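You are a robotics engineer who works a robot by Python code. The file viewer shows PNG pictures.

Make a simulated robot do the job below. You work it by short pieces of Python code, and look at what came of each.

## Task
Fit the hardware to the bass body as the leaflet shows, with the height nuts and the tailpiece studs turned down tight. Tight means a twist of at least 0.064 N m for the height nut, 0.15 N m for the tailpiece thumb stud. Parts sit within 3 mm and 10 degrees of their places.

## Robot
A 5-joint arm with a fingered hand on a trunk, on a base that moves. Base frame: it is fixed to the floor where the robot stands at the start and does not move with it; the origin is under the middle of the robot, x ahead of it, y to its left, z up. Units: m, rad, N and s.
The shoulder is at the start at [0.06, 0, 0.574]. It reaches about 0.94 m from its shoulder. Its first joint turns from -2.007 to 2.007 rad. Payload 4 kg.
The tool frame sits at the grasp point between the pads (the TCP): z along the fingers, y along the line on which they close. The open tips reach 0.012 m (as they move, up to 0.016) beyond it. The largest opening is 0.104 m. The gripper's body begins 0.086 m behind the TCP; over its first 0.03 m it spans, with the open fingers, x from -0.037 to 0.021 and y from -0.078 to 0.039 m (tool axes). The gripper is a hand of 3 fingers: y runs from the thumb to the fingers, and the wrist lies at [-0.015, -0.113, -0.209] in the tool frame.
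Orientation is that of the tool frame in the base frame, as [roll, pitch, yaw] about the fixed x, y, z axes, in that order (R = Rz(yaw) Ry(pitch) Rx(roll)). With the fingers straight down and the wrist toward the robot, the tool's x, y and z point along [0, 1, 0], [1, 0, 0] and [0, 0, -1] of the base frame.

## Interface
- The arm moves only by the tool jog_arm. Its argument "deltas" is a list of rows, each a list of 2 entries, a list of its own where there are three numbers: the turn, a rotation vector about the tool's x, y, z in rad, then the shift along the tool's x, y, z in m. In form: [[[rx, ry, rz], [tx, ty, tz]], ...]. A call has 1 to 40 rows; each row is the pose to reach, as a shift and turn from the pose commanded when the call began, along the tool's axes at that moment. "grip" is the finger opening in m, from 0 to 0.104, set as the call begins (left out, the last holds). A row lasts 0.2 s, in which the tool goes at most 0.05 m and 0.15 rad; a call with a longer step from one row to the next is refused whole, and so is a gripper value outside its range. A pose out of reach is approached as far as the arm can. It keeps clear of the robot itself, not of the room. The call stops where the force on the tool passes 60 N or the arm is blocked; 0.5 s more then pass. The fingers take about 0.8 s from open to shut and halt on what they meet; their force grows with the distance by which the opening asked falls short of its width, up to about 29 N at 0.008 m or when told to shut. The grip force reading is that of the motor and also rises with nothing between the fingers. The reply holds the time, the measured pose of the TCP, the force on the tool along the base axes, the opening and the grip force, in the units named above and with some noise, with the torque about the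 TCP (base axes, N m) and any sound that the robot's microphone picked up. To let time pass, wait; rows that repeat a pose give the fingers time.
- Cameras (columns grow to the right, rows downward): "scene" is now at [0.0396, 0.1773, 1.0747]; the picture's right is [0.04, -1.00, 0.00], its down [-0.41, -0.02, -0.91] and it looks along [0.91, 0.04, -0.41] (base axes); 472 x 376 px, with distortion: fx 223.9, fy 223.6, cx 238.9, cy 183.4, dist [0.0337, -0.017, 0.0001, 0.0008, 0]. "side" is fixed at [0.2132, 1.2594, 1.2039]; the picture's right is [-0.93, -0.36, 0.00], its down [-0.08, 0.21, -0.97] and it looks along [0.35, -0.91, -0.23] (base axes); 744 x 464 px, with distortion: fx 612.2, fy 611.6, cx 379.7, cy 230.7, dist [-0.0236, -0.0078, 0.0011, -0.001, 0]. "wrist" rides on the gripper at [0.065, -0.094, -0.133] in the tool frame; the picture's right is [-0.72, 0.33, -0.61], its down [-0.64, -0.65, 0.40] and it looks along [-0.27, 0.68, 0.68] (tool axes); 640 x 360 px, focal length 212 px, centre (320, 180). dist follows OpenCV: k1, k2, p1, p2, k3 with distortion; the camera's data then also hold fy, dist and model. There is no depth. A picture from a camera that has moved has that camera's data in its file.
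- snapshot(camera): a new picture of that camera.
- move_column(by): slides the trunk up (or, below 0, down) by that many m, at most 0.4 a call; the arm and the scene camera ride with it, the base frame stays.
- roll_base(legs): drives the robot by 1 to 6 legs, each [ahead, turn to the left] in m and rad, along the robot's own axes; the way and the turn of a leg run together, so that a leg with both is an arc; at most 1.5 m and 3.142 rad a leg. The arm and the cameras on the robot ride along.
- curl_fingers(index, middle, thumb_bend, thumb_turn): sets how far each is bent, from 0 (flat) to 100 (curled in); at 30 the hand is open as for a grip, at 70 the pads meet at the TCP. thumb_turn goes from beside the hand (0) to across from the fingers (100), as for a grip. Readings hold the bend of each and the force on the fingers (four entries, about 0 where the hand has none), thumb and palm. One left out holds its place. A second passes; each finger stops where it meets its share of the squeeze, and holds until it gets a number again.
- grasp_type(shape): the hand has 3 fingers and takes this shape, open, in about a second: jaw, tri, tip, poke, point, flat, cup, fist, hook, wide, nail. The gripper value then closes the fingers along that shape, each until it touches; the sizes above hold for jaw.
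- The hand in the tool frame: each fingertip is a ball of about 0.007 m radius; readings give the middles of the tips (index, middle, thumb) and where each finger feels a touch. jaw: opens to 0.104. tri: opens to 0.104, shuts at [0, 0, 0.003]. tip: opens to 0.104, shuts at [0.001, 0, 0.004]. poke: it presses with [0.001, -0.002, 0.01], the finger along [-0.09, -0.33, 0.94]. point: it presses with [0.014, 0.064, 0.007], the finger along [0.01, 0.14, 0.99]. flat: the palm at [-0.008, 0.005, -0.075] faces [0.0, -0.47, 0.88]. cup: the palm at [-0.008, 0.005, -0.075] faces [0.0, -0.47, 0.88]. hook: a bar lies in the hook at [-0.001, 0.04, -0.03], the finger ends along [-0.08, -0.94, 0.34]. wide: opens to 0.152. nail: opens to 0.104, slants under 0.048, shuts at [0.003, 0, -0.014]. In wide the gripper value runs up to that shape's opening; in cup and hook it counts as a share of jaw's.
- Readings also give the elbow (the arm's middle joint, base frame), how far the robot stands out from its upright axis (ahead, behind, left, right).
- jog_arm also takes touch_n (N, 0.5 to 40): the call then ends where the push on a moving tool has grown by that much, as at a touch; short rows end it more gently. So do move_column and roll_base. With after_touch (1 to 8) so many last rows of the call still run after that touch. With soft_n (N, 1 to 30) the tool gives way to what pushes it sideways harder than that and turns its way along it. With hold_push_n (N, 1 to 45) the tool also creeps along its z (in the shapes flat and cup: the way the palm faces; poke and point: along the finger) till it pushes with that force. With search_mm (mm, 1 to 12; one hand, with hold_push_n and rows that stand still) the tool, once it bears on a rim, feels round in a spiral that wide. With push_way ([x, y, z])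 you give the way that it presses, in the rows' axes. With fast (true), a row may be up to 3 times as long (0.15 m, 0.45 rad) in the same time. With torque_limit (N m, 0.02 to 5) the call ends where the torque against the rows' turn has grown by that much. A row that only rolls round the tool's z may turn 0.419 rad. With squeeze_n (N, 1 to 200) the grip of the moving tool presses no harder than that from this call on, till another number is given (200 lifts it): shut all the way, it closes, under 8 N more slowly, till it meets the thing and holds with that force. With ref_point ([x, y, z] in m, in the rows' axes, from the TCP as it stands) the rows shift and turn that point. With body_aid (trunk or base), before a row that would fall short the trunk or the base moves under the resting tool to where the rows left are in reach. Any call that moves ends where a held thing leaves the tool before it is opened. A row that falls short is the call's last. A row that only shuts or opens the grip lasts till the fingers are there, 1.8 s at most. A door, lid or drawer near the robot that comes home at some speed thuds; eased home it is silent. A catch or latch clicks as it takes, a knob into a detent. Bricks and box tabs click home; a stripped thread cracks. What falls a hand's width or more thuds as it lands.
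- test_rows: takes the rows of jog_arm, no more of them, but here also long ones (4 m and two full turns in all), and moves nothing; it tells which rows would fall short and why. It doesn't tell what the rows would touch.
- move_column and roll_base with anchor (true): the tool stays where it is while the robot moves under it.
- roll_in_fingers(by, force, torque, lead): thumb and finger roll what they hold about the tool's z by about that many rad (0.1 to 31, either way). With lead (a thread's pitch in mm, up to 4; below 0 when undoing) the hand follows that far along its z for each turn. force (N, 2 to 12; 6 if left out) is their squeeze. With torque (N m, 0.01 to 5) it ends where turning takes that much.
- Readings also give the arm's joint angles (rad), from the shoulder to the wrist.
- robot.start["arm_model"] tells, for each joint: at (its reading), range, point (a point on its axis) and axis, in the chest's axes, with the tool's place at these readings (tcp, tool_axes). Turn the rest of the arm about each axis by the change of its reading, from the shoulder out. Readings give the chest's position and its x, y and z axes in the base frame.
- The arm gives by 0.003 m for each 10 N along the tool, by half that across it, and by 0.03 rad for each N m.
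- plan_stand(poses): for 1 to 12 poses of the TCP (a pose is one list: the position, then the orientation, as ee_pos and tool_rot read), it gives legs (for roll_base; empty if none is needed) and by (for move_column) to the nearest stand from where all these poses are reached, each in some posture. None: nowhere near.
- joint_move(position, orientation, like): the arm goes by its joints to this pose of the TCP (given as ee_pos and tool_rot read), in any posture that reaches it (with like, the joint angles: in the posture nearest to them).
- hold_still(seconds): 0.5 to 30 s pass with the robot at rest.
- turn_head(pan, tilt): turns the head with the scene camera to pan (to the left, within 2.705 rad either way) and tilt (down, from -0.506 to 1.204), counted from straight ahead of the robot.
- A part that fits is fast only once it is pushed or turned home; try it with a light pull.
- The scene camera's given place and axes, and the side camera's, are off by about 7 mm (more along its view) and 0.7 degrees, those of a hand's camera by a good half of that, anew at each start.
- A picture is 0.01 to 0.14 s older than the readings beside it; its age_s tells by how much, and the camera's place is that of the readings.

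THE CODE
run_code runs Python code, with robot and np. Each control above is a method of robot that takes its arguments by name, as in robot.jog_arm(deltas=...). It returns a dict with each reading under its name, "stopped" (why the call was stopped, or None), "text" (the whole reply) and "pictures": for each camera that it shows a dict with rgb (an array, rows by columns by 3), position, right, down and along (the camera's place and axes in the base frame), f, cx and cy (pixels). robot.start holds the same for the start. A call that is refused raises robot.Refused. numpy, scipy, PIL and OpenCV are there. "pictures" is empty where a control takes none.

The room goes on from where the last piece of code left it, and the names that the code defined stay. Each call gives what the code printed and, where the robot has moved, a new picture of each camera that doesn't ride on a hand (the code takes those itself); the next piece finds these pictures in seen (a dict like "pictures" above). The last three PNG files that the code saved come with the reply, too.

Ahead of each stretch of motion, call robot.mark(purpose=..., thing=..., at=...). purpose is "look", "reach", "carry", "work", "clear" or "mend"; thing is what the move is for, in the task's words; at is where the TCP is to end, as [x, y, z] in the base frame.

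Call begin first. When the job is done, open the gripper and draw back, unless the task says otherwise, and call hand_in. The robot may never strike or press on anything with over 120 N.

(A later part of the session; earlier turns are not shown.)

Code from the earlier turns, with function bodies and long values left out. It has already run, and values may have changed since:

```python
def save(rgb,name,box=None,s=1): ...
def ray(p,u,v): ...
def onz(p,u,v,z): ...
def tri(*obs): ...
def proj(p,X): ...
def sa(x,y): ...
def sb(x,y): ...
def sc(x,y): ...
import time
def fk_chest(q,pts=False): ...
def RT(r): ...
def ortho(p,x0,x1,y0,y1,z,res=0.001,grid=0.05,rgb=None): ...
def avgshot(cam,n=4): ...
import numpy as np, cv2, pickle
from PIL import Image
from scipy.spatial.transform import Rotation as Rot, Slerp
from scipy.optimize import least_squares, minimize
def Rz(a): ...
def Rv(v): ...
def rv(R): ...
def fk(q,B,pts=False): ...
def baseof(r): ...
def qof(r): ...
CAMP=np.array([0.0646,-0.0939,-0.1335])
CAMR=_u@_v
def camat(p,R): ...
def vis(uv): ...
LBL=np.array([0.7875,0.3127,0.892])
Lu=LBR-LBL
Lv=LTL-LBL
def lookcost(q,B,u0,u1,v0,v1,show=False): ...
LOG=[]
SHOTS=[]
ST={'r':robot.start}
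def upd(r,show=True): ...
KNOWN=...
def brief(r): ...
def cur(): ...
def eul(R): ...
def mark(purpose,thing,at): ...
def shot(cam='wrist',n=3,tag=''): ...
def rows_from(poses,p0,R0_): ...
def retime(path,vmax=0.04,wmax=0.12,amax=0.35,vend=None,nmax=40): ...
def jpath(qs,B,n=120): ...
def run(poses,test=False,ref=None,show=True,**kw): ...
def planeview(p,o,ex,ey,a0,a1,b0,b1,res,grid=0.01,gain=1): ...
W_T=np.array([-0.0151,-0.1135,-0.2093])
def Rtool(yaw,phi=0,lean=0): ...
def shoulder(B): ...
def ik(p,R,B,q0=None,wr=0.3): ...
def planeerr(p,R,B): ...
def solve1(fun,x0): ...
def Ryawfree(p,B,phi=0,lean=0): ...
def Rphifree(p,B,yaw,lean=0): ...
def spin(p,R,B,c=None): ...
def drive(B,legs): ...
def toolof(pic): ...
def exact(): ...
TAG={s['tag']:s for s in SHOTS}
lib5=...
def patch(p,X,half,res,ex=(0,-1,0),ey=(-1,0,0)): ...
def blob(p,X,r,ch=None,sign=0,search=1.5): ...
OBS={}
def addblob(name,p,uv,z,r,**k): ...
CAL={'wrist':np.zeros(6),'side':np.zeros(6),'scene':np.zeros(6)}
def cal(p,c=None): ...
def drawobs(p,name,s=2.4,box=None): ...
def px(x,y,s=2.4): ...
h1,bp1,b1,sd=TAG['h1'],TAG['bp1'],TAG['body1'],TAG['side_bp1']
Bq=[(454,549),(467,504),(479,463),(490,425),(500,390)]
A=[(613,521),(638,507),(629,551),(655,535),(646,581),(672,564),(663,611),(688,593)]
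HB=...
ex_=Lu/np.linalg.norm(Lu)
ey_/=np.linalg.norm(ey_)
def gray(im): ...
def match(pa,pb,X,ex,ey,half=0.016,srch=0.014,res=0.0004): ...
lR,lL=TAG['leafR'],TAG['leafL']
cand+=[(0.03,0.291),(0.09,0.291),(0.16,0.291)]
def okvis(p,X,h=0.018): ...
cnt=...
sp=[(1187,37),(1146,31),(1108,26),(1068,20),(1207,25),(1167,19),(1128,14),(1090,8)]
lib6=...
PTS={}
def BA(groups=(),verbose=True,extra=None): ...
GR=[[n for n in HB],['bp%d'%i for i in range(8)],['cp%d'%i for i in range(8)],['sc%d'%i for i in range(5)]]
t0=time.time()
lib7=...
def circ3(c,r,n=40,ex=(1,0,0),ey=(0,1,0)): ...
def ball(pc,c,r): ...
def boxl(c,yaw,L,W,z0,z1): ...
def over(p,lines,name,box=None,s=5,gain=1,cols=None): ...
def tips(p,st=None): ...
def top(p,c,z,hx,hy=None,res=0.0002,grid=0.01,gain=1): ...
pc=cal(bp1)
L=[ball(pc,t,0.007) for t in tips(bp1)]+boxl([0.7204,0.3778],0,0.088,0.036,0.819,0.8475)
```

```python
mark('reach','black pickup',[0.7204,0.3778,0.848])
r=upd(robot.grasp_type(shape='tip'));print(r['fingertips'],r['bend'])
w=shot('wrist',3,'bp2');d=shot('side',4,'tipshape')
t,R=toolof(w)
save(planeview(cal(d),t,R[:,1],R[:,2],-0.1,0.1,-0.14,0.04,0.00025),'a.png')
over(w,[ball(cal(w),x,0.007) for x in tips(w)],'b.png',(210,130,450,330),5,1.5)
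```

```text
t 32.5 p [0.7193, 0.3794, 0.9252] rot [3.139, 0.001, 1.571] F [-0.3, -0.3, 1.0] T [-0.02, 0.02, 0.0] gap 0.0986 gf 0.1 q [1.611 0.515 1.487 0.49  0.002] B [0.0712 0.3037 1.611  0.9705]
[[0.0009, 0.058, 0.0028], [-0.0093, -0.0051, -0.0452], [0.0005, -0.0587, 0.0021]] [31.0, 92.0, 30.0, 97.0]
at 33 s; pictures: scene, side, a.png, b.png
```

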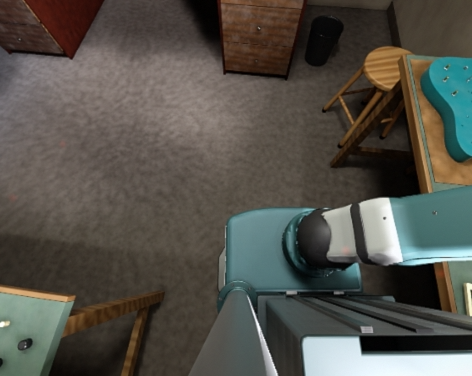

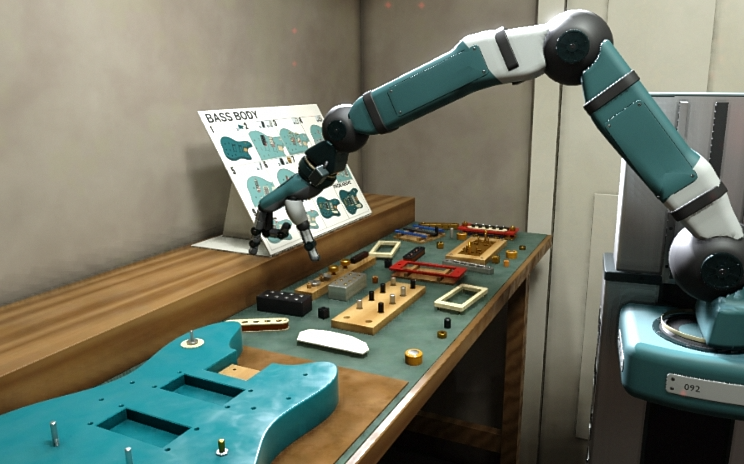

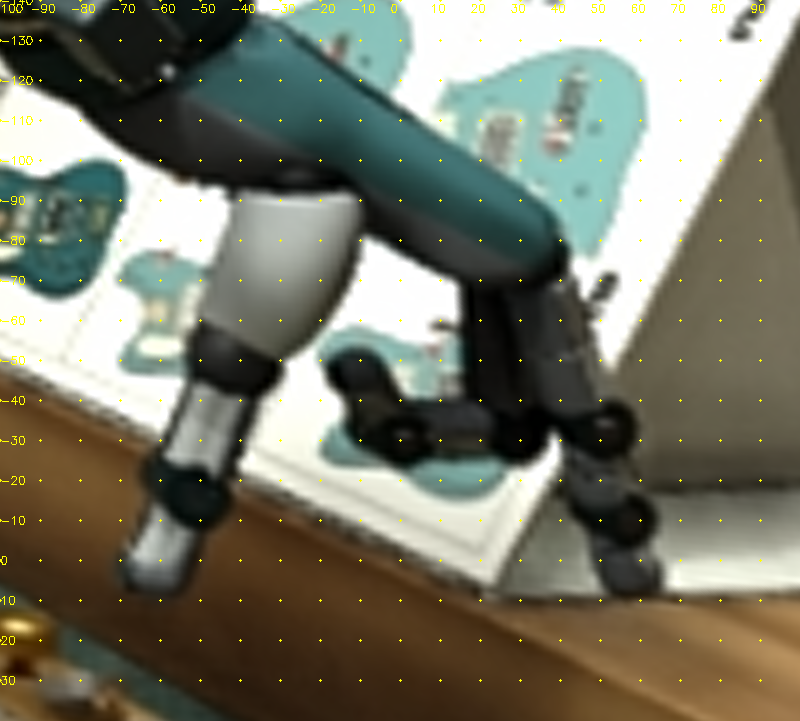

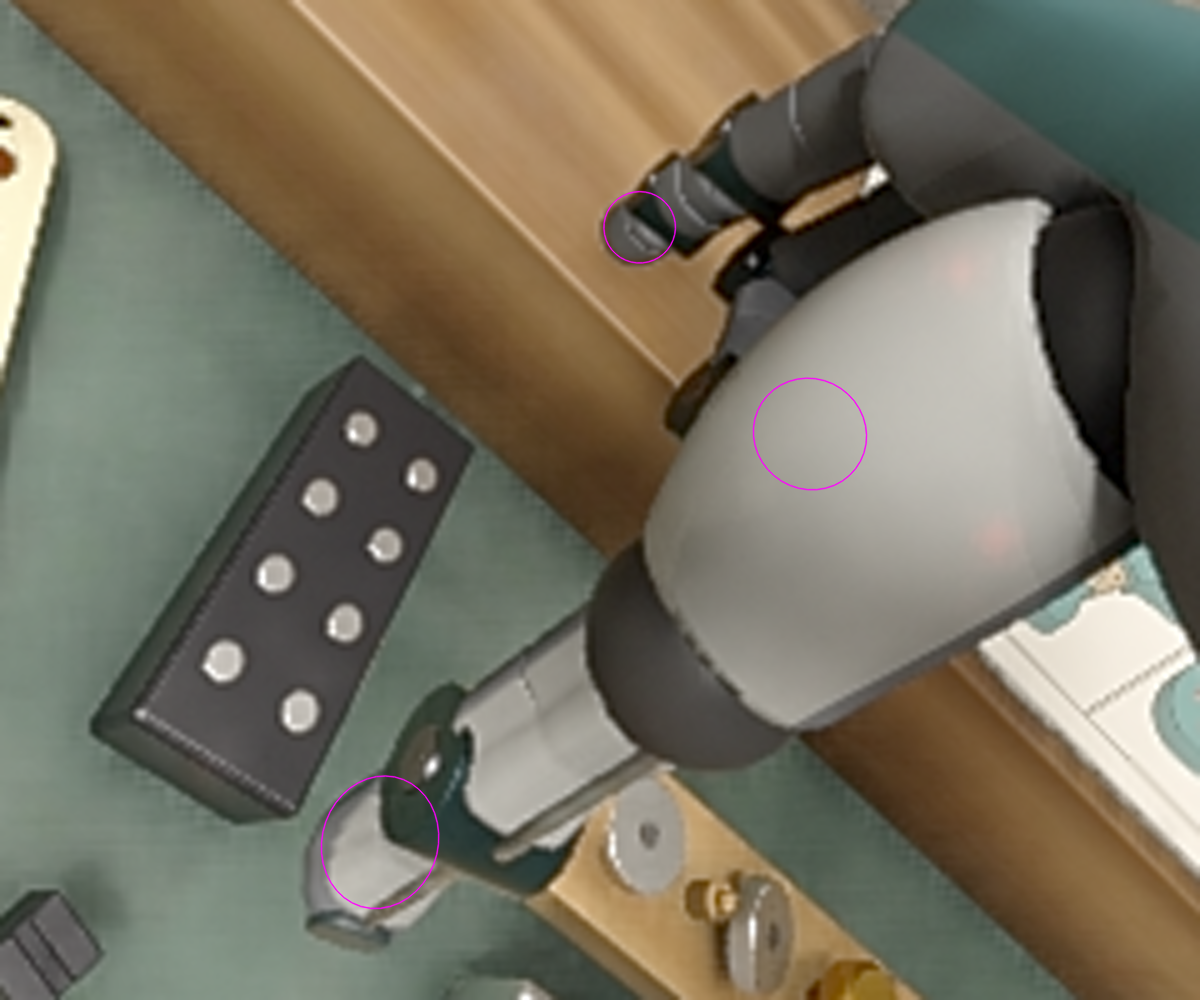

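```python
lib8=r'''
def tpath(way,B=None,n=80,start=None,blend=True):
    """way: list of (p,R); smooth path from the present pose, kept on what the 5 joints can reach"""
    from scipy.interpolate import PchipInterpolator
    B=baseof(ST['r']) if B is None else B
    W=[start or exact()]+list(way)
    d=np.r_[0,np.cumsum([np.linalg.norm(W[i+1][0]-W[i][0])+0.2*np.linalg.norm(rv(W[i][1].T@W[i+1][1]))+1e-6 for i in range(len(W)-1)])]
    P_=np.array([w[0] for w in W]);sl=Slerp(d,Rot.from_matrix([w[1] for w in W]))
    f=PchipInterpolator(d,P_,axis=0) if blend else (lambda x:np.array([np.interp(x,d,P_[:,k]) for k in range(3)]))
    out=[]
    for x in np.linspace(0,d[-1],n):
        p,R,a=spin(f(x),sl(min(x,d[-1])).as_matrix(),B);out.append((p,R))
    return out
def go(way,vmax=0.04,wmax=0.12,hold=0,**kw):
    e=exact();poses=retime(tpath(way,start=e),vmax,wmax);poses+=[poses[-1]]*hold
    r=run(poses,ref=e,show=False,**kw)
    if kw.get('test'): return r
    brief(r);p,R=exact();print('   at',p,'err mm',(p-poses[-1][0])*1e3,'deg',np.degrees(rv(R@poses[-1][1].T)))
    return r
def rel(d,n=1,hold=0,**kw):
    """straight shift by d (base axes) in n rows"""
    p,R=exact();rows=[[[0,0,0],[float(x) for x in R.T@np.array(d)*(k+1)/n]] for k in range(n)];rows+=[rows[-1]]*hold
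    r=upd(robot.jog_arm(deltas=rows,**kw));print('   at',exact()[0]);return r
def grip(g,n=1,**kw):
    r=upd(robot.jog_arm(deltas=[[[0,0,0],[0,0,0]]]*n,grip=g,**kw));print('   tips',r['fingertips'],'ff',r['finger forces']);return r
def brief(r):
    extra=[l for l in r['text'].split('\n') if l.split(':')[0] not in KNOWN and not l.startswith('joints allow')]
    if 'ee_pos' in r:
        print('t',r['t'],'F',r['contact_force'],'T',r['torque'],'gap',r['finger_gap'],'gf',r['grip_force'],'ff',r['finger forces'][:5],'q',qof(r),'B',baseof(r))
    if extra: print('   >>',' | '.join(extra))
'''
exec(lib8)
B=baseof(ST['r'])
pg=np.array([0.7204,0.3772,0.848]);R,y=Ryawfree(pg,B)
mark('reach','black pickup',pg)
r=go([(pg+[0,0,0.02],R)],vmax=0.02,grip=0.098)
print(r['fingertips'])
w=shot('wrist',3,'bp3')
over(w,[ball(cal(w),x,0.007) for x in tips(w)]+boxl([0.7204,0.3778],0,0.088,0.036,0.82,0.8475),'b.png',(210,130,450,330),5,1.5)
```

```text
t 34.1 F [0.2, -0.2, -0.1] T [0.01, -0.02, 0.01] gap 0.0967 gf 0.0 ff [0.0, 0.0, 0.1, 0.1, 0.0] q [1.611 0.583 1.552 0.36  0.   ] B [0.0712 0.3037 1.611  0.9705]
   at [0.719  0.3771 0.8675] err mm [-1.3552 -0.0628 -0.5139] deg [-0.0983 -0.0456 -0.0064]
[[0.001, 0.0544, 0.0032], [-0.0097, -0.0036, -0.0459], [0.0001, -0.0566, 0.0032]]
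at 34 s; pictures: scene, side, b.png
```

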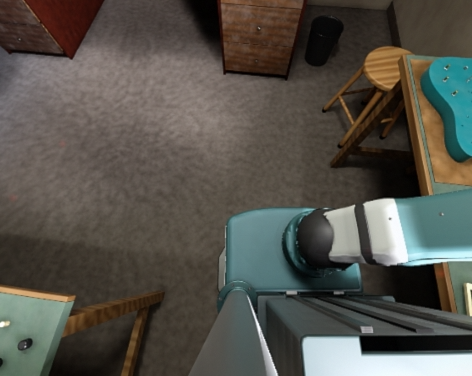

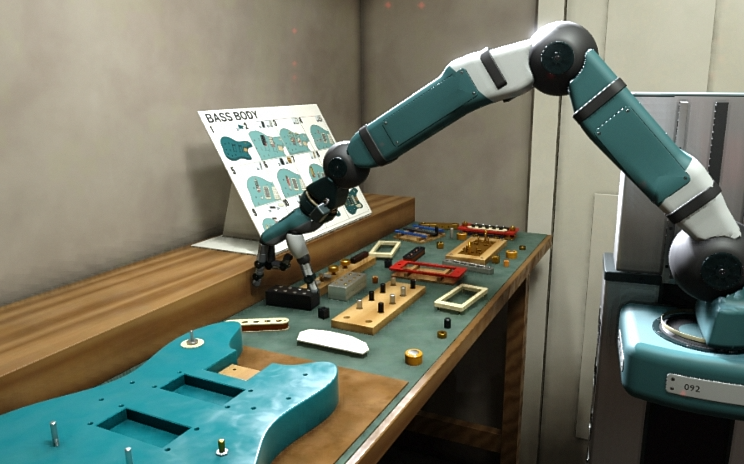

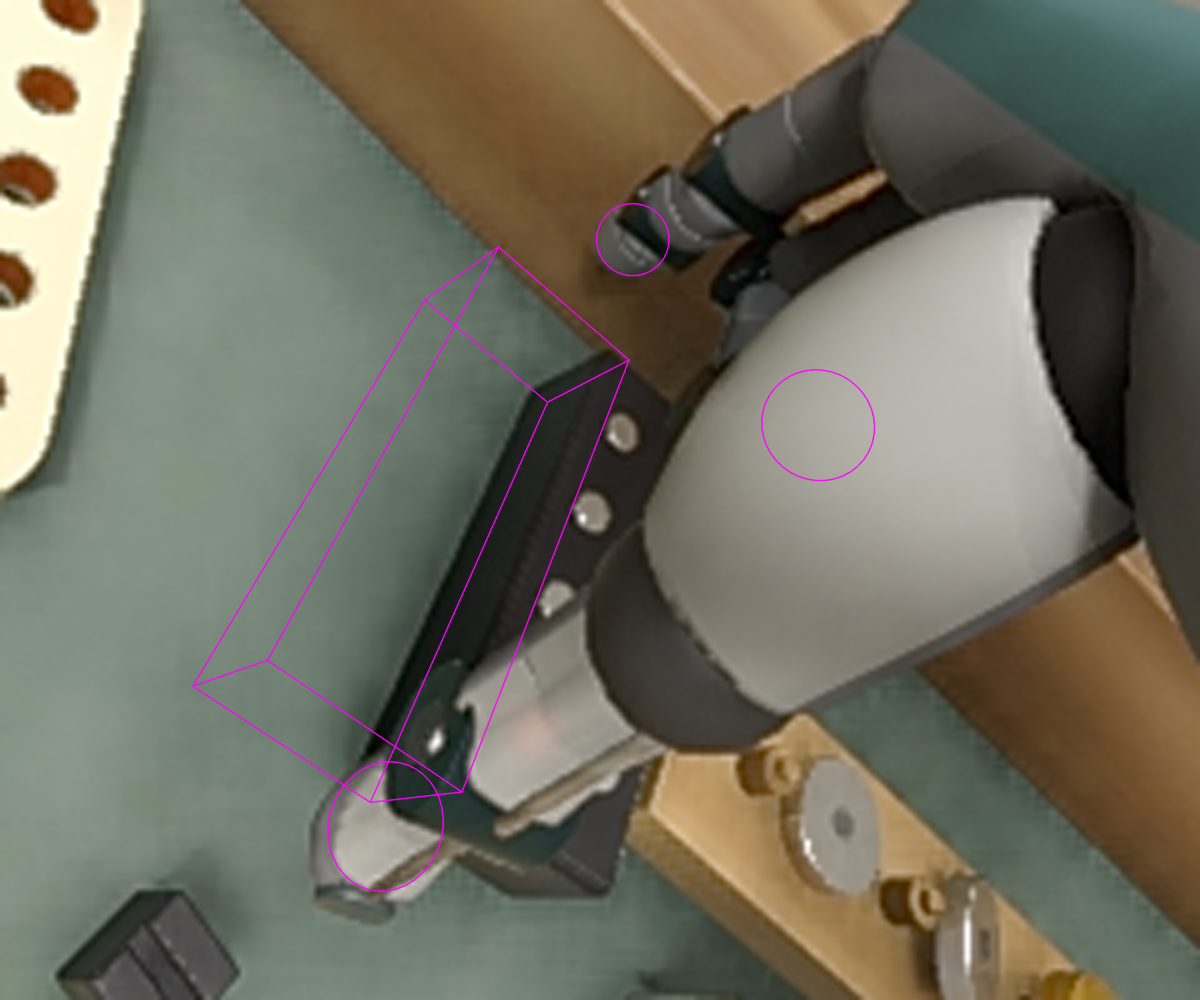

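```python
d2=shot('side',4,'side_bp3');TAG={s['tag']:s for s in SHOTS}
bx=(220,220,420,350)
a=over(TAG['tipshape'],[],None,bx,4);b=over(d2,[],None,bx,4)
save(np.hstack([a,b]),'a.png')
save(np.hstack([top(TAG['bp2'],[0.70,0.36],0.848,0.09,0.11,0.0003,gain=1.6),top(TAG['bp3'],[0.70,0.36],0.848,0.09,0.11,0.0003,gain=1.6)]),'b.png')
print(LOG[-1]['text'])
```

```text
t: 34.1
ee_pos: [0.7214, 0.3787, 0.8696]
tool_rot: [3.141, 0.001, 1.571]
contact_force: [0.2, -0.2, -0.1]
torque: [0.01, -0.02, 0.01]
finger_gap: 0.0967
grip_force: 0.0
shape: tip
bend: [32.0, 93.0, 32.0, 97.0]
finger forces: [0.0, 0.0, 0.1, 0.1, 0.0, 0.0]
fingertips: [[0.001, 0.0544, 0.0032], [-0.0097, -0.0036, -0.0459], [0.0001, -0.0566, 0.0032]]
joint angles: [1.611, 0.583, 0.0, 1.552, 0.0, 0.36, 0.0]
elbow: [0.2853, 0.3662, 1.2344]
joints allow a turn about the tool's z of: [0.0, 0.0]
trunk travel left (down, up): [-0.485, 0.505]
robot x, y, heading: [0.0699, 0.3076, 1.612]
stands out: [0.286, 0.286, 0.326, 0.716]
chest position: [0.0712, 0.3037, 0.9705]
chest axes: [[-0.0402, 0.9992, 0.0], [-0.9992, -0.0402, 0.0001], [0.0001, 0.0, 1.0]]
head pan, tilt: [0.002, 1.203]
at 34 s; pictures: a.png, b.png
```

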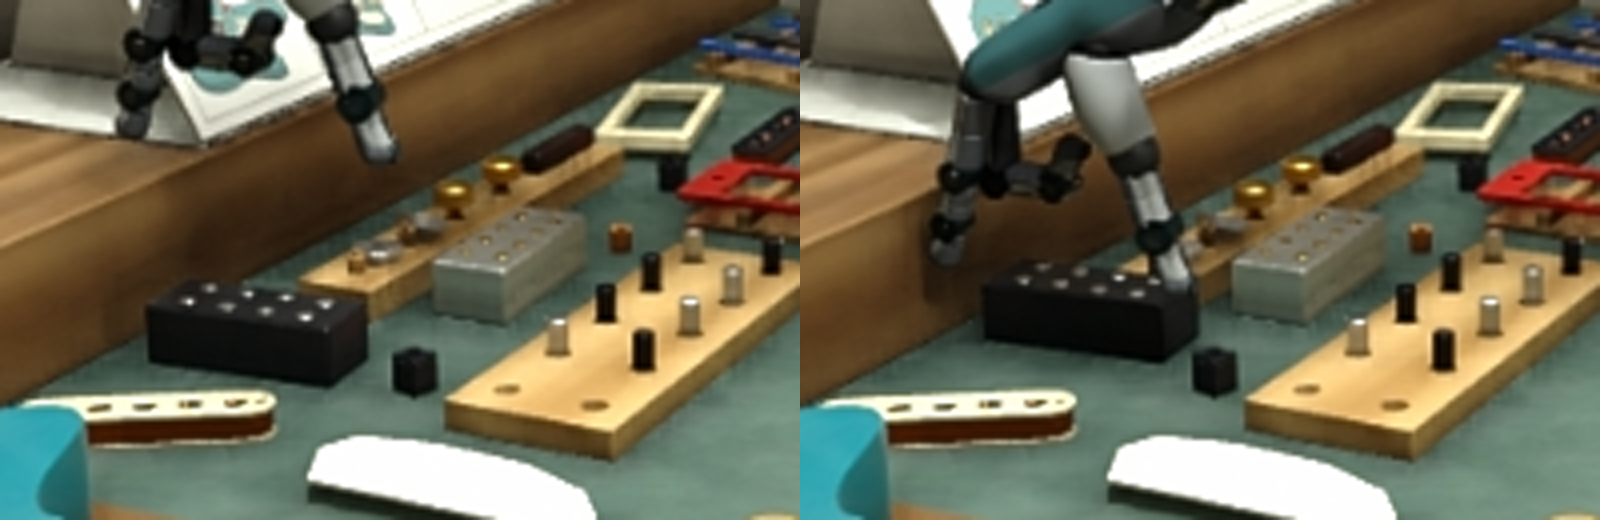

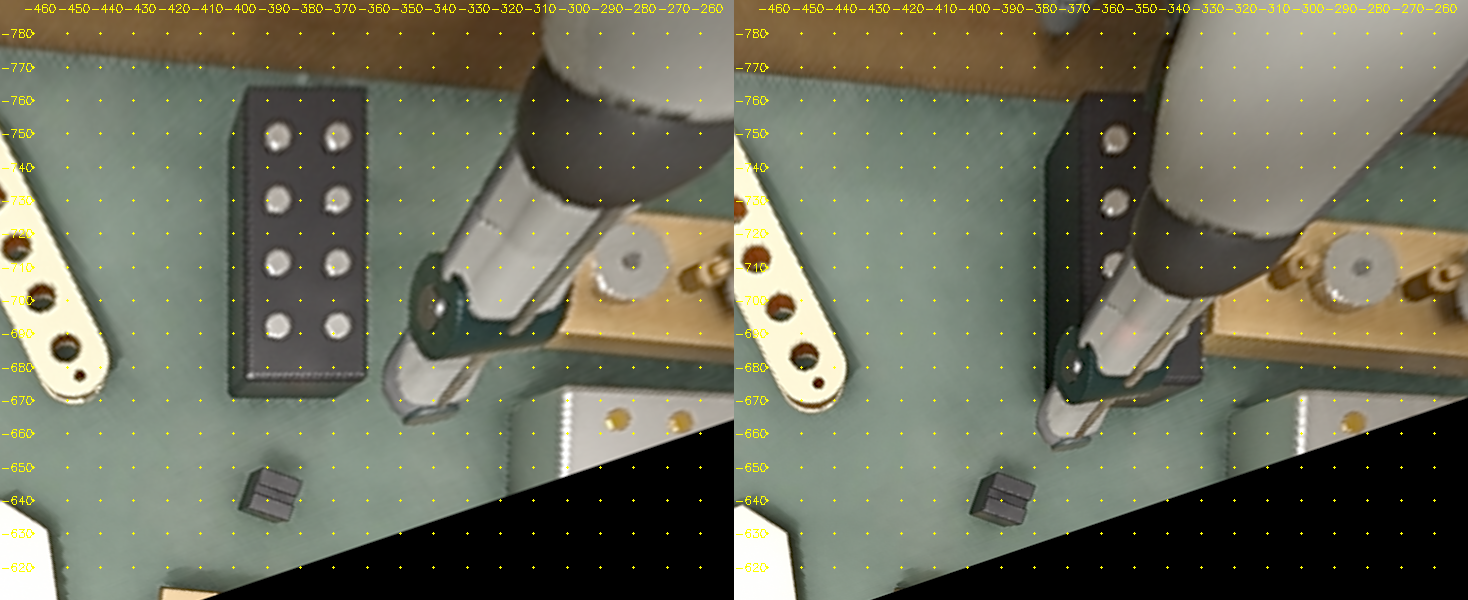

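```python
print(toolof(TAG['bp1'])[0],toolof(TAG['bp2'])[0],np.degrees(rv(toolof(TAG['bp1'])[1]@toolof(TAG['bp2'])[1].T)))
for tg in('bp1','bp2','bp3'):
    p=cal(TAG[tg])
    print(tg,[((blob(p,PTS[n],0.004,sign=-1,search=.8)[1]-PTS[n])[:2]*1e3).round(2) for n in('sc1','sc2','sc3','sc4')])
p=cal(TAG['bp3'])
print([blob(p,PTS[n]+[0,-0.0305,0],0.0035,sign=1,search=.8)[1] for n in('bp2','bp3')])
p=cal(d2)
Q=np.array([blob(p,PTS['bp%d'%i]+[-0.0005,-0.0305,0],0.004,sign=1,search=.6)[1]-PTS['bp%d'%i] for i in range(8)]);print(Q*1e3)
over(d2,boxl([0.7198,0.3472],0,0.088,0.036,0.82,0.8475),'a.png',(250,260,340,320),12,1.5)
over(TAG['bp3'],boxl([0.7198,0.3472],0,0.088,0.036,0.82,0.8475),'b.png',(260,170,380,320),7,1.5)
```

```text
[0.72   0.3788 0.9249] [0.7199 0.3787 0.9249] [ 0.031   0.0187 -0.0315]
bp1 [array([ 0.05, -0.03]), array([ 0.04, -0.08]), array([ 0.06, -0.01]), array([-0.02, -0.05])]
bp2 [array([0.06, 0.02]), array([0.14, 0.13]), array([0.03, 0.11]), array([0.09, 0.21])]
bp3 [array([-1.01, -1.22]), array([-1.11, -1.17]), array([-1.1 , -1.26]), array([-1.11, -1.29])]
[array([0.729 , 0.3559, 0.8481]), array([0.7479, 0.3558, 0.8481])]
[[  0.6062 -30.3336   0.    ]
 [ -0.1942 -29.3777   0.    ]
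 [  0.3885 -30.5368   0.    ]
 [ -0.9212 -28.5      0.    ]
 [  1.1    -28.9      0.    ]
 [ -0.9008 -28.5      0.    ]
 [  0.2926 -29.8833   0.    ]
 [  1.0533 -31.203    0.    ]]
at 34 s; pictures: a.png, b.png
```

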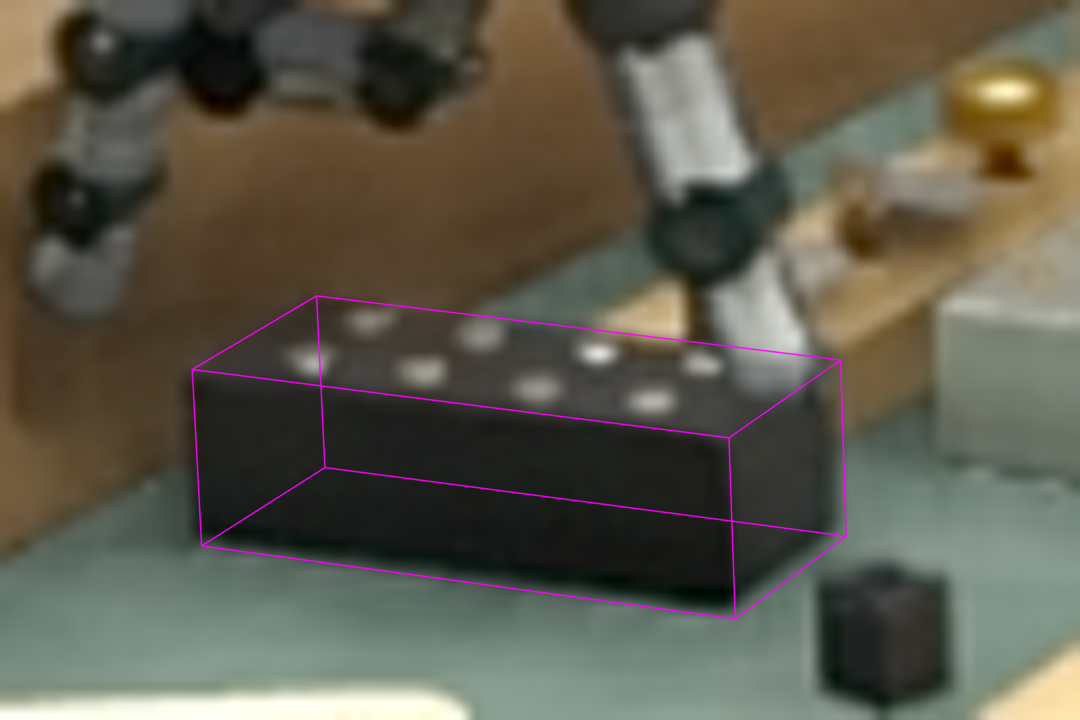

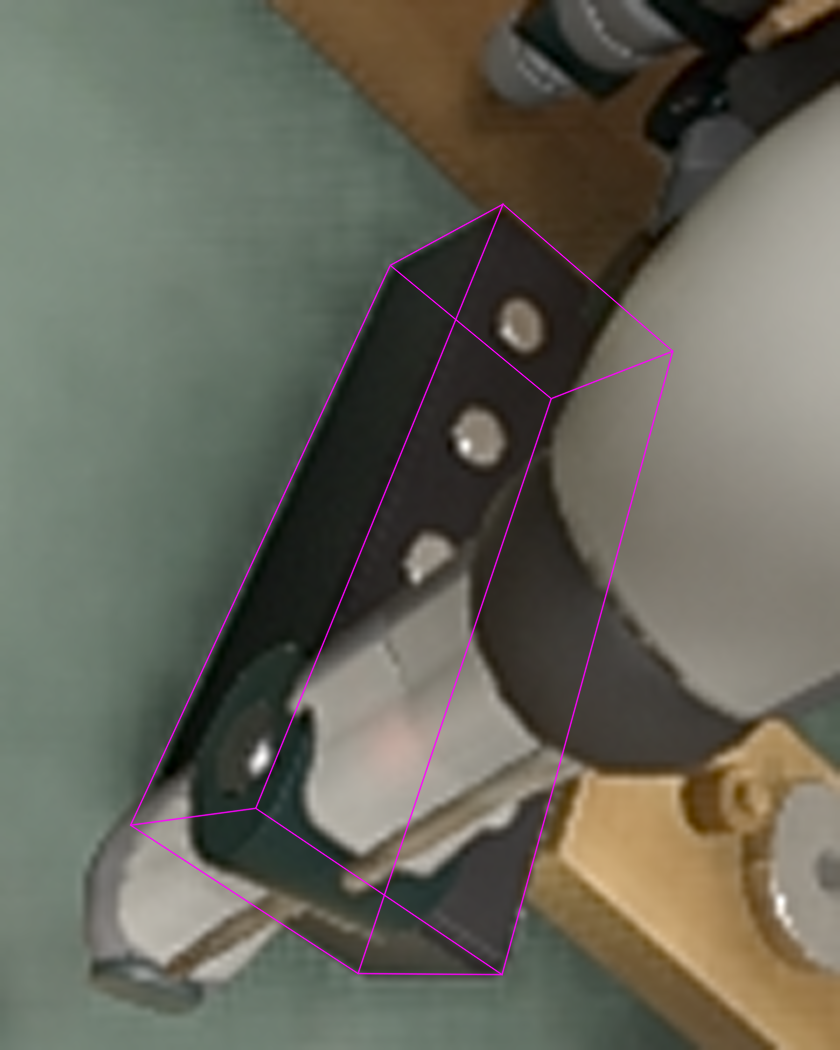

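```python
B=baseof(ST['r'])
pg=np.array([0.7192,0.3464,0.847]);R,ph=Rphifree(pg,B,0.0);print(np.degrees(ph))
mark('mend','black pickup',pg)
r=go([(pg+[0,0.003,0.019],R),(pg+[0,0,0.012],R),(pg,R)],vmax=0.008,touch_n=5)
print(r['fingertips'])
w=shot('wrist',3,'bp4')
over(w,[ball(cal(w),x,0.007) for x in tips(w)]+boxl([0.7198,0.3472],0,0.088,0.036,0.82,0.8475),'b.png',(210,130,450,330),5,1.5)
```

```text
-2.0107045747492744
t 36.6 F [0.2, -0.1, 0.1] T [-0.02, -0.04, 0.03] gap 0.0967 gf 0.0 ff [0.3, 0.0, 0.1, 0.0, 0.1] q [ 1.656  0.614  1.559  0.323 -0.056] B [0.0712 0.3037 1.611  0.9705]
   at [0.7202 0.3464 0.8466] err mm [ 0.9728 -0.034  -0.4429] deg [ 0.0487  0.1424 -0.0008]
[[0.001, 0.0544, 0.0032], [-0.0097, -0.0036, -0.0459], [0.0001, -0.0566, 0.0032]]
at 37 s; pictures: scene, side, b.png
```

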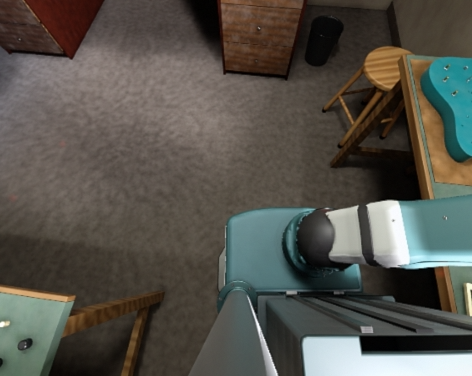

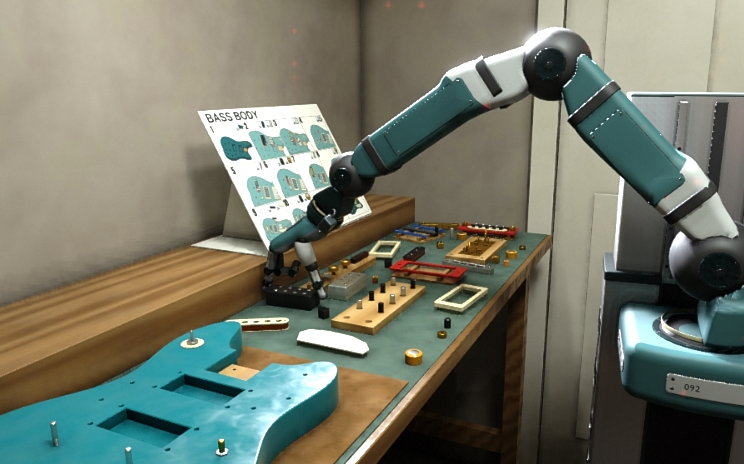

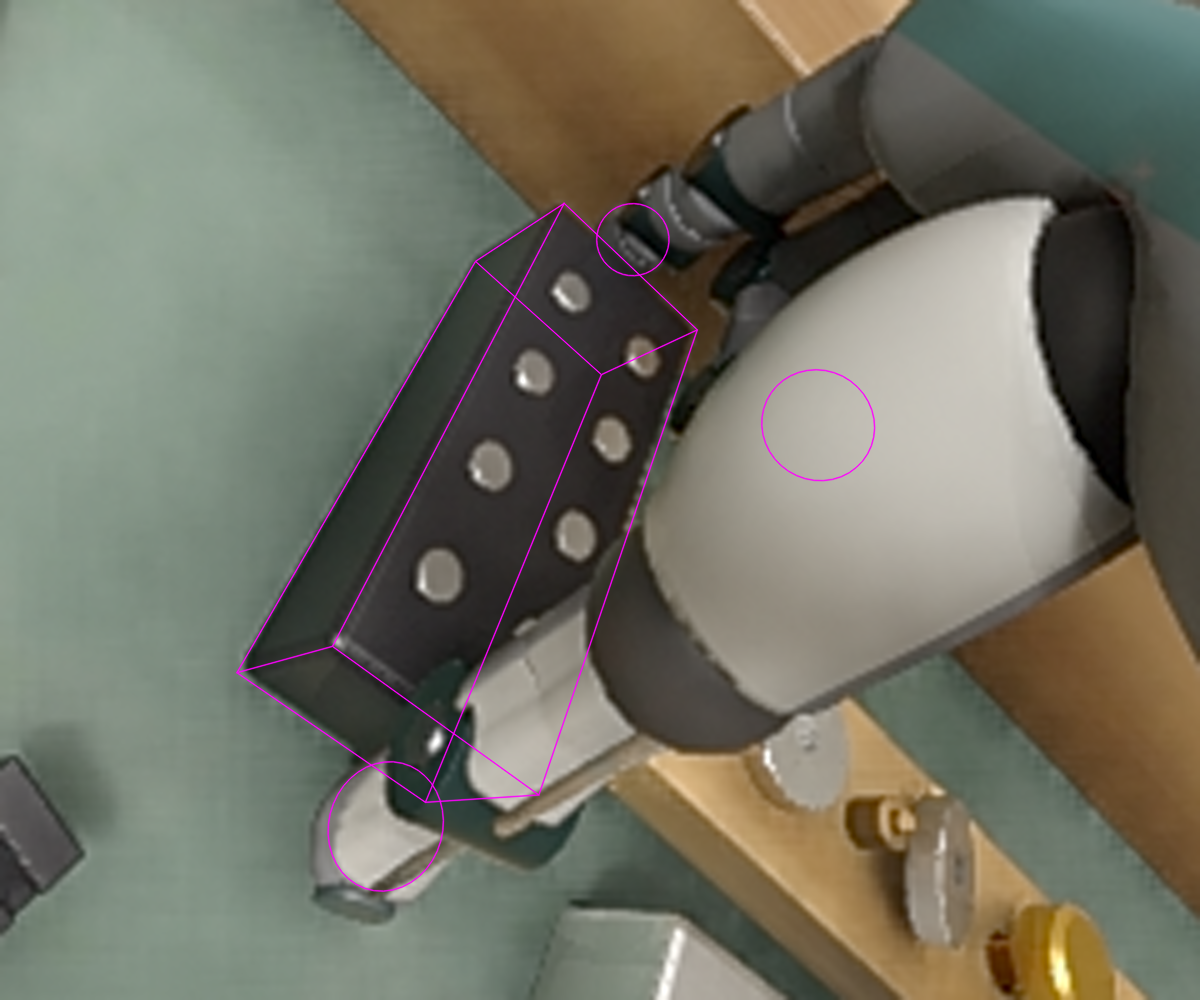

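```python
mark('reach','black pickup',exact()[0])
r=grip(0.0,squeeze_n=12)
w=shot('wrist',3,'bp5')
p,R=exact()
if 0.08<r['finger_gap']<0.095:
    mark('carry','black pickup',p+[-0.01,0,0.085])
    r=go([(p+[-0.002,0,0.03],R),(p+[-0.012,0,0.085],R)],vmax=0.025)
    print(r['fingertips'])
    w=shot('wrist',3,'bp6')
over(w,[ball(cal(w),x,0.007) for x in tips(w)],'b.png',(210,130,450,330),5,1.5)
```

```text
t 37.7 F [-0.3, 0.3, 1.8] T [0.01, 0.14, 0.0] gap 0.0927 gf 12.0 ff [10.1, 0.0, 0.0, 0.0, 10.1] q [ 1.656  0.614  1.559  0.325 -0.056] B [0.0712 0.3037 1.6111 0.9705]
   >> mean force: [0.03, 0.28, 1.07] | touch: [[0.0007, 0.0449, -0.0001], -, [0.0012, -0.0453, -0.0007]]
   tips [[-0.0003, 0.0492, 0.005], [-0.009, -0.0033, -0.052], [0.0, -0.0509, 0.0044]] ff [10.1, 0.0, 0.0, 0.0, 10.1, 0.0]
t 39.5 F [-0.4, 0.3, -1.3] T [-0.02, 0.0, -0.02] gap 0.0921 gf 12.7 ff [10.0, 0.0, 0.0, 0.0, 9.9] q [ 1.658  0.476  1.522  0.497 -0.058] B [0.0712 0.3037 1.611  0.9705]
   >> touch: [[0.0016, 0.0454, -0.0002], -, [-0.0003, -0.0454, 0.0009]]
   at [0.7077 0.3471 0.9321] err mm [-1.5038 -0.0385 -0.466 ] deg [-0.008  -0.0149 -0.2376]
[[-0.0003, 0.0492, 0.005], [-0.0085, -0.0017, -0.0582], [0.0, -0.0509, 0.0044]]
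at 40 s; pictures: scene, side, b.png
```

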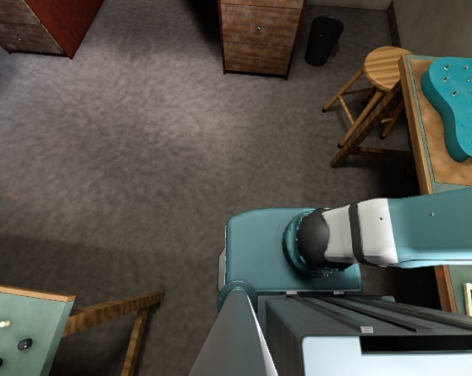

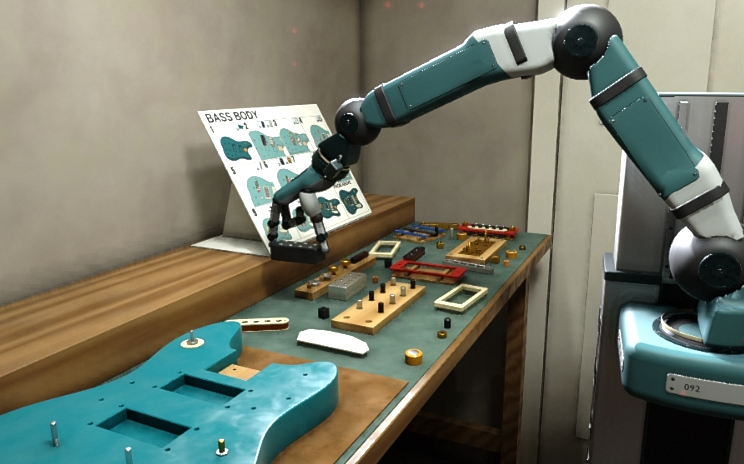

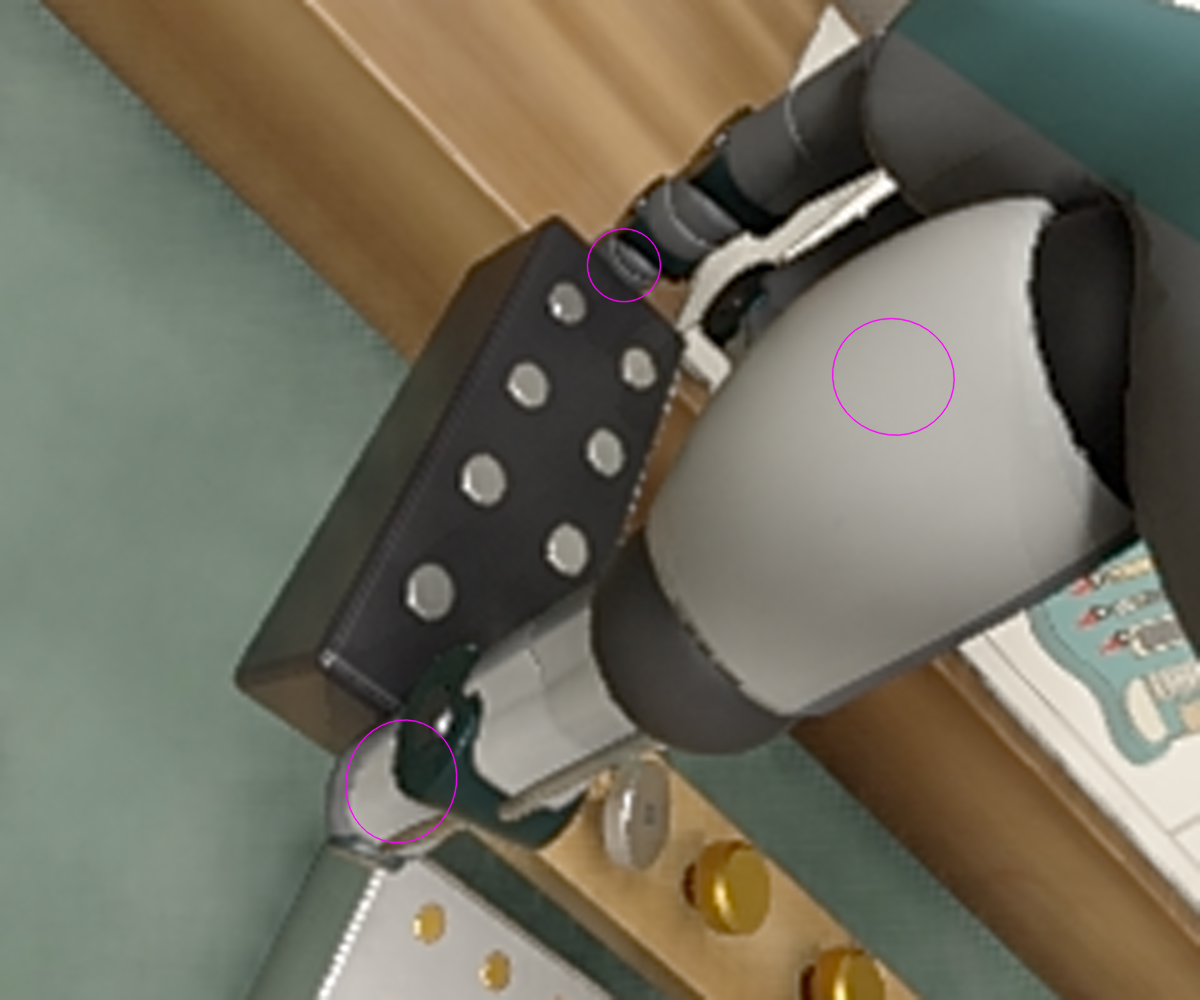

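```python
lib9=r'''
def toolcam(p):
    """the calibrated wrist camera in the tool frame"""
    q=dict(p);q['position']=CAMP;q['right'],q['down'],q['along']=CAMR.T;return cal(q)
def T_(p,R): 
    T=np.eye(4);T[:3,:3]=R;T[:3,3]=p;return T
def ap(T,X): return np.asarray(X,float)@T[:3,:3].T+T[:3,3]
def dT(x): return T_(x[:3],Rv(x[3:6]))
def lvl(x,y,z,yaw): return T_([x,y,z],Rz(yaw))
def ypr(T): return np.degrees(Rot.from_matrix(T[:3,:3]).as_euler('ZYX'))
def disc(pc,T,X,r,**k):
    """centre of a disc at X on the part's plane (part frame T), seen by camera pc"""
    q=dict(pc);Ti=np.linalg.inv(T);q['position']=ap(Ti,pc['position'])
    for a in('right','down','along'): q[a]=Ti[:3,:3]@pc[a]
    return blob(q,X,r,**k)
def pnp(pc,T,X,U,sig=(.01,.01,.01,.2,.2,.2)):
    f=lambda x:np.r_[(proj(pc,ap(T@dT(x),X))-U).ravel()/0.15,x/np.array(sig)]
    o=least_squares(f,np.zeros(6),loss='soft_l1',x_scale=.001);e=f(o.x)[:-6]*0.15
    return T@dT(o.x),float(np.sqrt((e**2).mean())),np.sqrt(np.diag(np.linalg.inv(o.jac.T@o.jac)))
'''
exec(lib9)
POLES=np.array([[a,b,0] for b in(.009,-.009) for a in(-.0285,-.0095,.0095,.0285)])
TAG={s['tag']:s for s in SHOTS}
for tg in('bp4','bp5','bp6'):
    w=TAG[tg];pc=toolcam(w)
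    T=T_([0,0,0],Rtool(0,np.radians(-2)).T)@T_([0,0.0005,0.0],np.eye(3))
    ids=[0,1,2,3,5,6,7]
    for it in range(2):
        U=np.array([disc(pc,T,POLES[i],0.0035,sign=1,search=1)[0] for i in ids]);T,e,s=pnp(pc,T,POLES[ids],U)
    Tw=T_(*toolof(w))@T
    print(tg,T[:3,3]*1e3,e,s[:3]*1e3,np.degrees(s[3:]),Tw[:3,3],ypr(Tw))
TH=T
```

```text
bp4 [ 0.7239  0.1896 -0.7557] 0.05133713465883195 [0.4852 0.3399 0.6589] [0.5019 0.4089 0.1817] [0.7204 0.3471 0.8473] [ 0.0878  0.6545 -0.7055]
bp5 [ 0.5226 -1.9286  0.0978] 0.0445453140175419 [0.4651 0.3408 0.6493] [0.4921 0.4267 0.1793] [0.7192 0.3477 0.8474] [ 0.004   0.5487 -0.4404]
bp6 [ 0.2136 -1.5259  0.6913] 0.0436201153517356 [0.465  0.3512 0.6683] [0.4908 0.4428 0.1923] [0.7061 0.3473 0.9314] [-0.0864 -0.4559 -0.0213]
at 40 s; pictures: none, as the robot has not moved
```

```python
lib10=r'''
def toolfor(Tpart,TH):
    T=Tpart@np.linalg.inv(TH);return T[:3,3],T[:3,:3]
def arcfor(p,R,B,q1=None,wq=1.0,r=None,x0=(0.3,0.0)):
    """one arc after which pose p,R is in the arm's plane; joint 1 near q1, reach near r"""
    w=p+R@W_T
    def f(x):
        B1=drive(B,[x]);d=w[:2]-shoulder(B1);a=-((np.arctan2(d[1],d[0])-B1[2]+np.pi)%(2*np.pi)-np.pi)
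        return [1000*planeerr(p,R,B1),0 if q1 is None else wq*(a-q1),0 if r is None else 10*(np.linalg.norm(p[:2]-shoulder(B1))-r),1e-3*x[1]]
    o=least_squares(f,x0);return [float(x) for x in o.x]
def roll(legs,**kw):
    B1=drive(baseof(ST['r']),legs);r=upd(robot.roll_base(legs=[[float(a),float(b)] for a,b in legs],**kw));B=baseof(r)
    print('   base err mm',(B-B1)[:2]*1e3,'deg',np.degrees(B[2]-B1[2]),'tcp',exact()[0]);return r
'''
exec(lib10)
B=baseof(ST['r']);q=qof(ST['r'])
Tp=lvl(0.6333,0.8193,0.94,np.radians(-4.97));p,R=toolfor(Tp,TH)
leg=arcfor(p,R,B,q1=q[0]);B1=drive(B,[leg]);q1,e1,e2=ik(p,R,B1);print(leg,B1,q1,e1,e2,fk(q1,B)[0])
poses=retime(jpath([q,q1],B),0.04,0.12)
mark('carry','black pickup',p)
r=run(poses,ref=exact())
r=roll([leg])
w=shot('wrist',4,'bp7');save(w['rgb'],'a.png',None,2.4)
```

```text
[0.5186389461613087, -0.08857515193411236] [0.0733 0.8222 1.5224 0.9705] [ 1.658   0.2569  1.8152  0.4344 -0.0599] 1.178294595928166e-06 1.3048789416557123e-05 [0.6308 0.3502 0.9407]
t 41.1 F [0.6, 0.1, -1.3] T [-0.02, 0.03, 0.0] gap 0.0921 gf 11.6 ff [10.0, 0.0, 0.0, 0.0, 9.9] q [ 1.66   0.258  1.819  0.424 -0.061] B [0.0712 0.3037 1.611  0.9705]
   >> touch: [[0.0009, 0.0448, -0.0001], -, [0.0001, -0.0454, 0.0008]]
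   err mm [-0.2784 -1.7933  0.1192] rot deg [-0.0275 -0.3434 -0.1636]
t 44.4 F [0.0, -0.3, -1.2] T [-0.02, 0.02, -0.02] gap 0.0921 gf 11.8 ff [10.0, 0.0, 0.0, 0.1, 9.8] q [ 1.66   0.258  1.817  0.426 -0.059] B [0.0721 0.8285 1.5248 0.9723]
   >> touch: [[0.001, 0.0442, 0.0001], -, [0.0004, -0.0451, 0.0007]]
   base err mm [-1.2138  6.3349] deg 0.13444498665856353 tcp [0.6348 0.8247 0.9404]
at 44 s; pictures: scene, side, a.png
```

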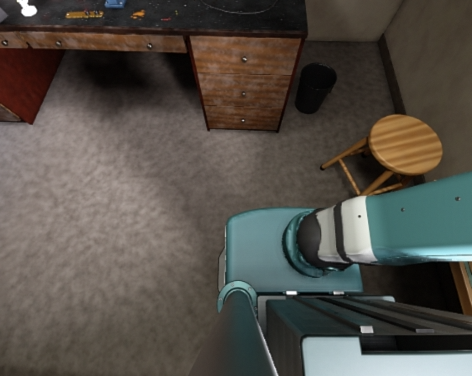

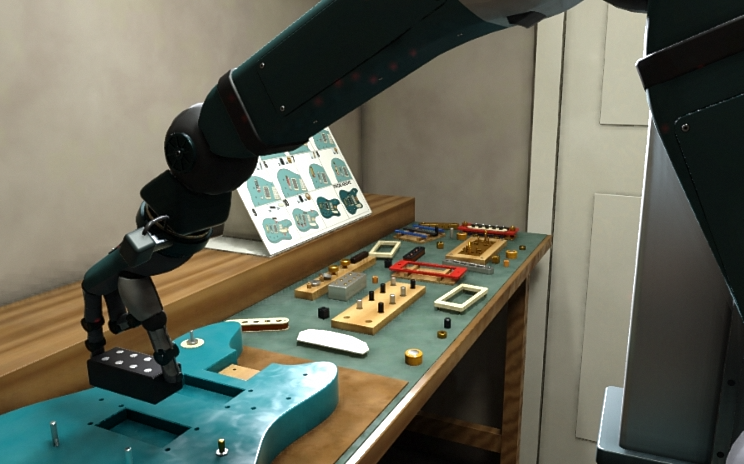

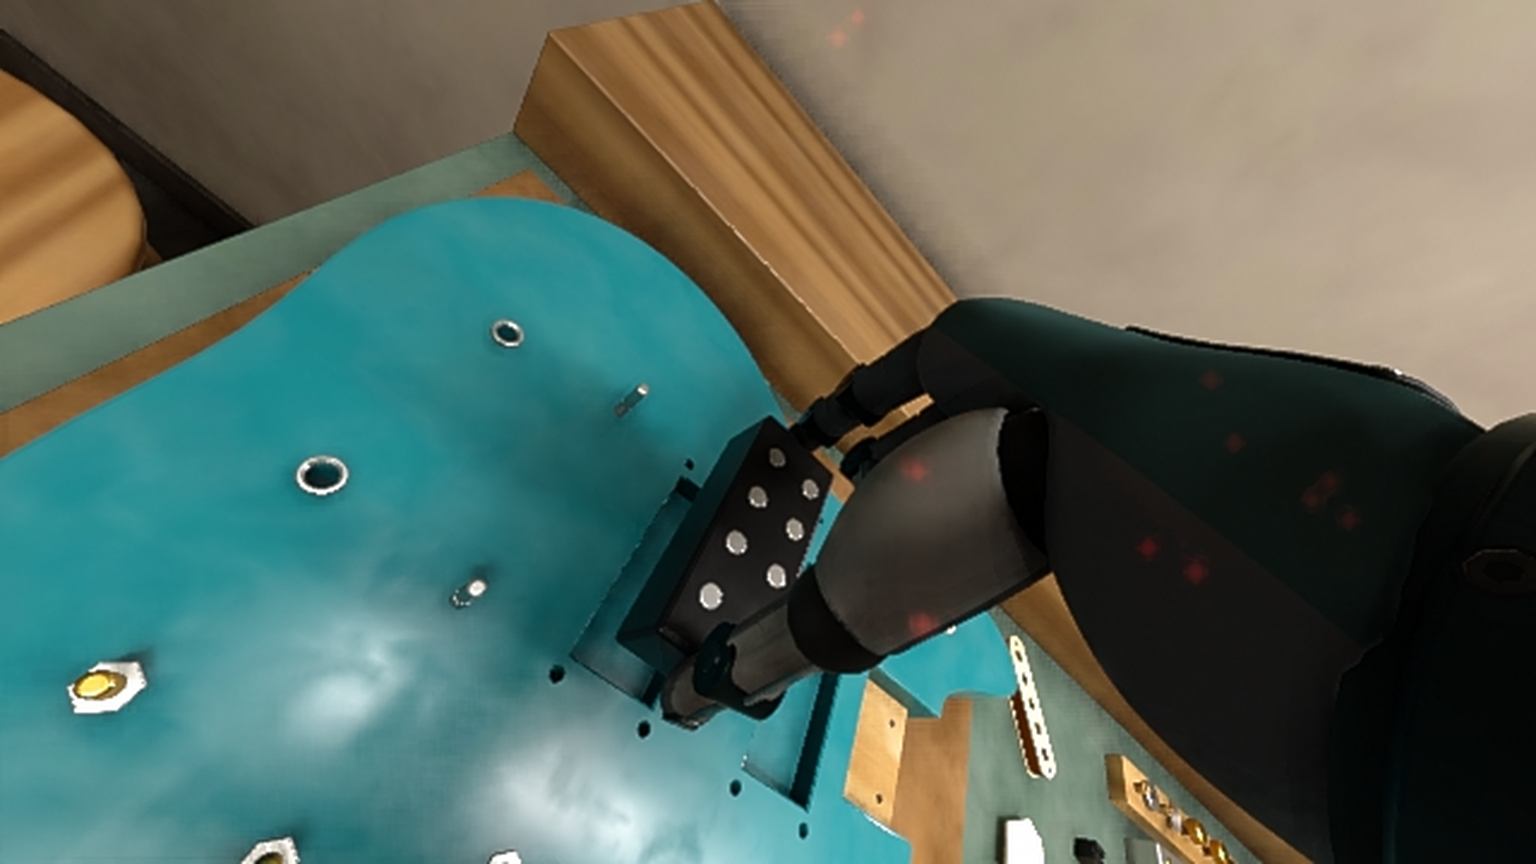

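```python
d=shot('side',4,'side_bp7');TAG={s['tag']:s for s in SHOTS}
D=[]
for s in SHOTS:
    if s['cam']=='wrist':
        st=s['state'];pc_,Rc=toolof(s);pe,Re=np.array(st['ee_pos']),RT(st);pf,Rf=fk(qof(st),baseof(st))
        D.append(np.r_[Re.T@(pc_-pe)*1e3,Re.T@(pf-pe)*1e3,Re.T@(pc_-pf)*1e3,np.degrees(rv(Re.T@Rc)),np.degrees(rv(Re.T@Rf)),np.degrees(rv(Rf.T@Rc))])
D=np.array(D);print(D.mean(0).reshape(6,3));print(D.std(0).reshape(6,3))
bp7=TAG['bp7'];b1=TAG['body1'];sd=TAG['side_bp1']
for n in('rb_nl','rb_nr','rb_fl','rn_nl','rn_nr'):
    u,Y,s=blob(cal(bp7),PTS[n],0.0023,sign=-1,search=1.2);OBS[n][bp7['id']]=u;print(n,(Y-PTS[n])*1e3,s)
for n,a,b in[('bu_n',(502,247),(322,475)),('bu_f',(640,266),(507,333))]:
    for p,uv in((b1,a),(bp7,b)):
        u,Y,s=blob(cal(p),onz(cal(p),*px(*uv),0.867),0.0042,sign=-1,ch=(1,0,0),search=.6);OBS.setdefault(n,{})[p['id']]=u;print(n,Y,s)
save(np.hstack([top(b1,[0.64,0.89],0.866,0.13,0.09,0.00025),top(bp7,[0.64,0.89],0.866,0.13,0.09,0.00025)]),'a.png')
```

```text
[[-0.2314 -0.3679  0.3531]
 [-0.3075  0.1416  0.3438]
 [ 0.0761 -0.5095  0.0094]
 [ 0.0728 -0.0614  0.0536]
 [-0.0255  0.028   0.0179]
 [ 0.0983 -0.0894  0.0357]]
[[0.8893 0.9912 0.9648]
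 [0.4552 0.7923 1.5922]
 [0.7868 0.658  1.1694]
 [0.1025 0.0706 0.0935]
 [0.0814 0.05   0.0747]
 [0.0701 0.065  0.0597]]
rb_nl [1.7917 0.5602 0.    ] 66.26390075683594
rb_nr [2.0583 0.7106 0.    ] 96.11153411865234
rb_fl [2.1401 0.3612 0.    ] 46.54971694946289
rn_nl [1.7977 1.1241 0.    ] 96.41983795166016
rn_nr [1.9889 1.1328 0.    ] 90.70662689208984
bu_n [0.6033 0.9407 0.867 ] 81.94314575195312
bu_n [0.6047 0.9401 0.867 ] 142.289794921875
bu_f [0.6863 0.9337 0.867 ] 46.03485870361328
bu_f [0.6882 0.9328 0.867 ] 104.19469451904297
at 44 s; pictures: a.png
```

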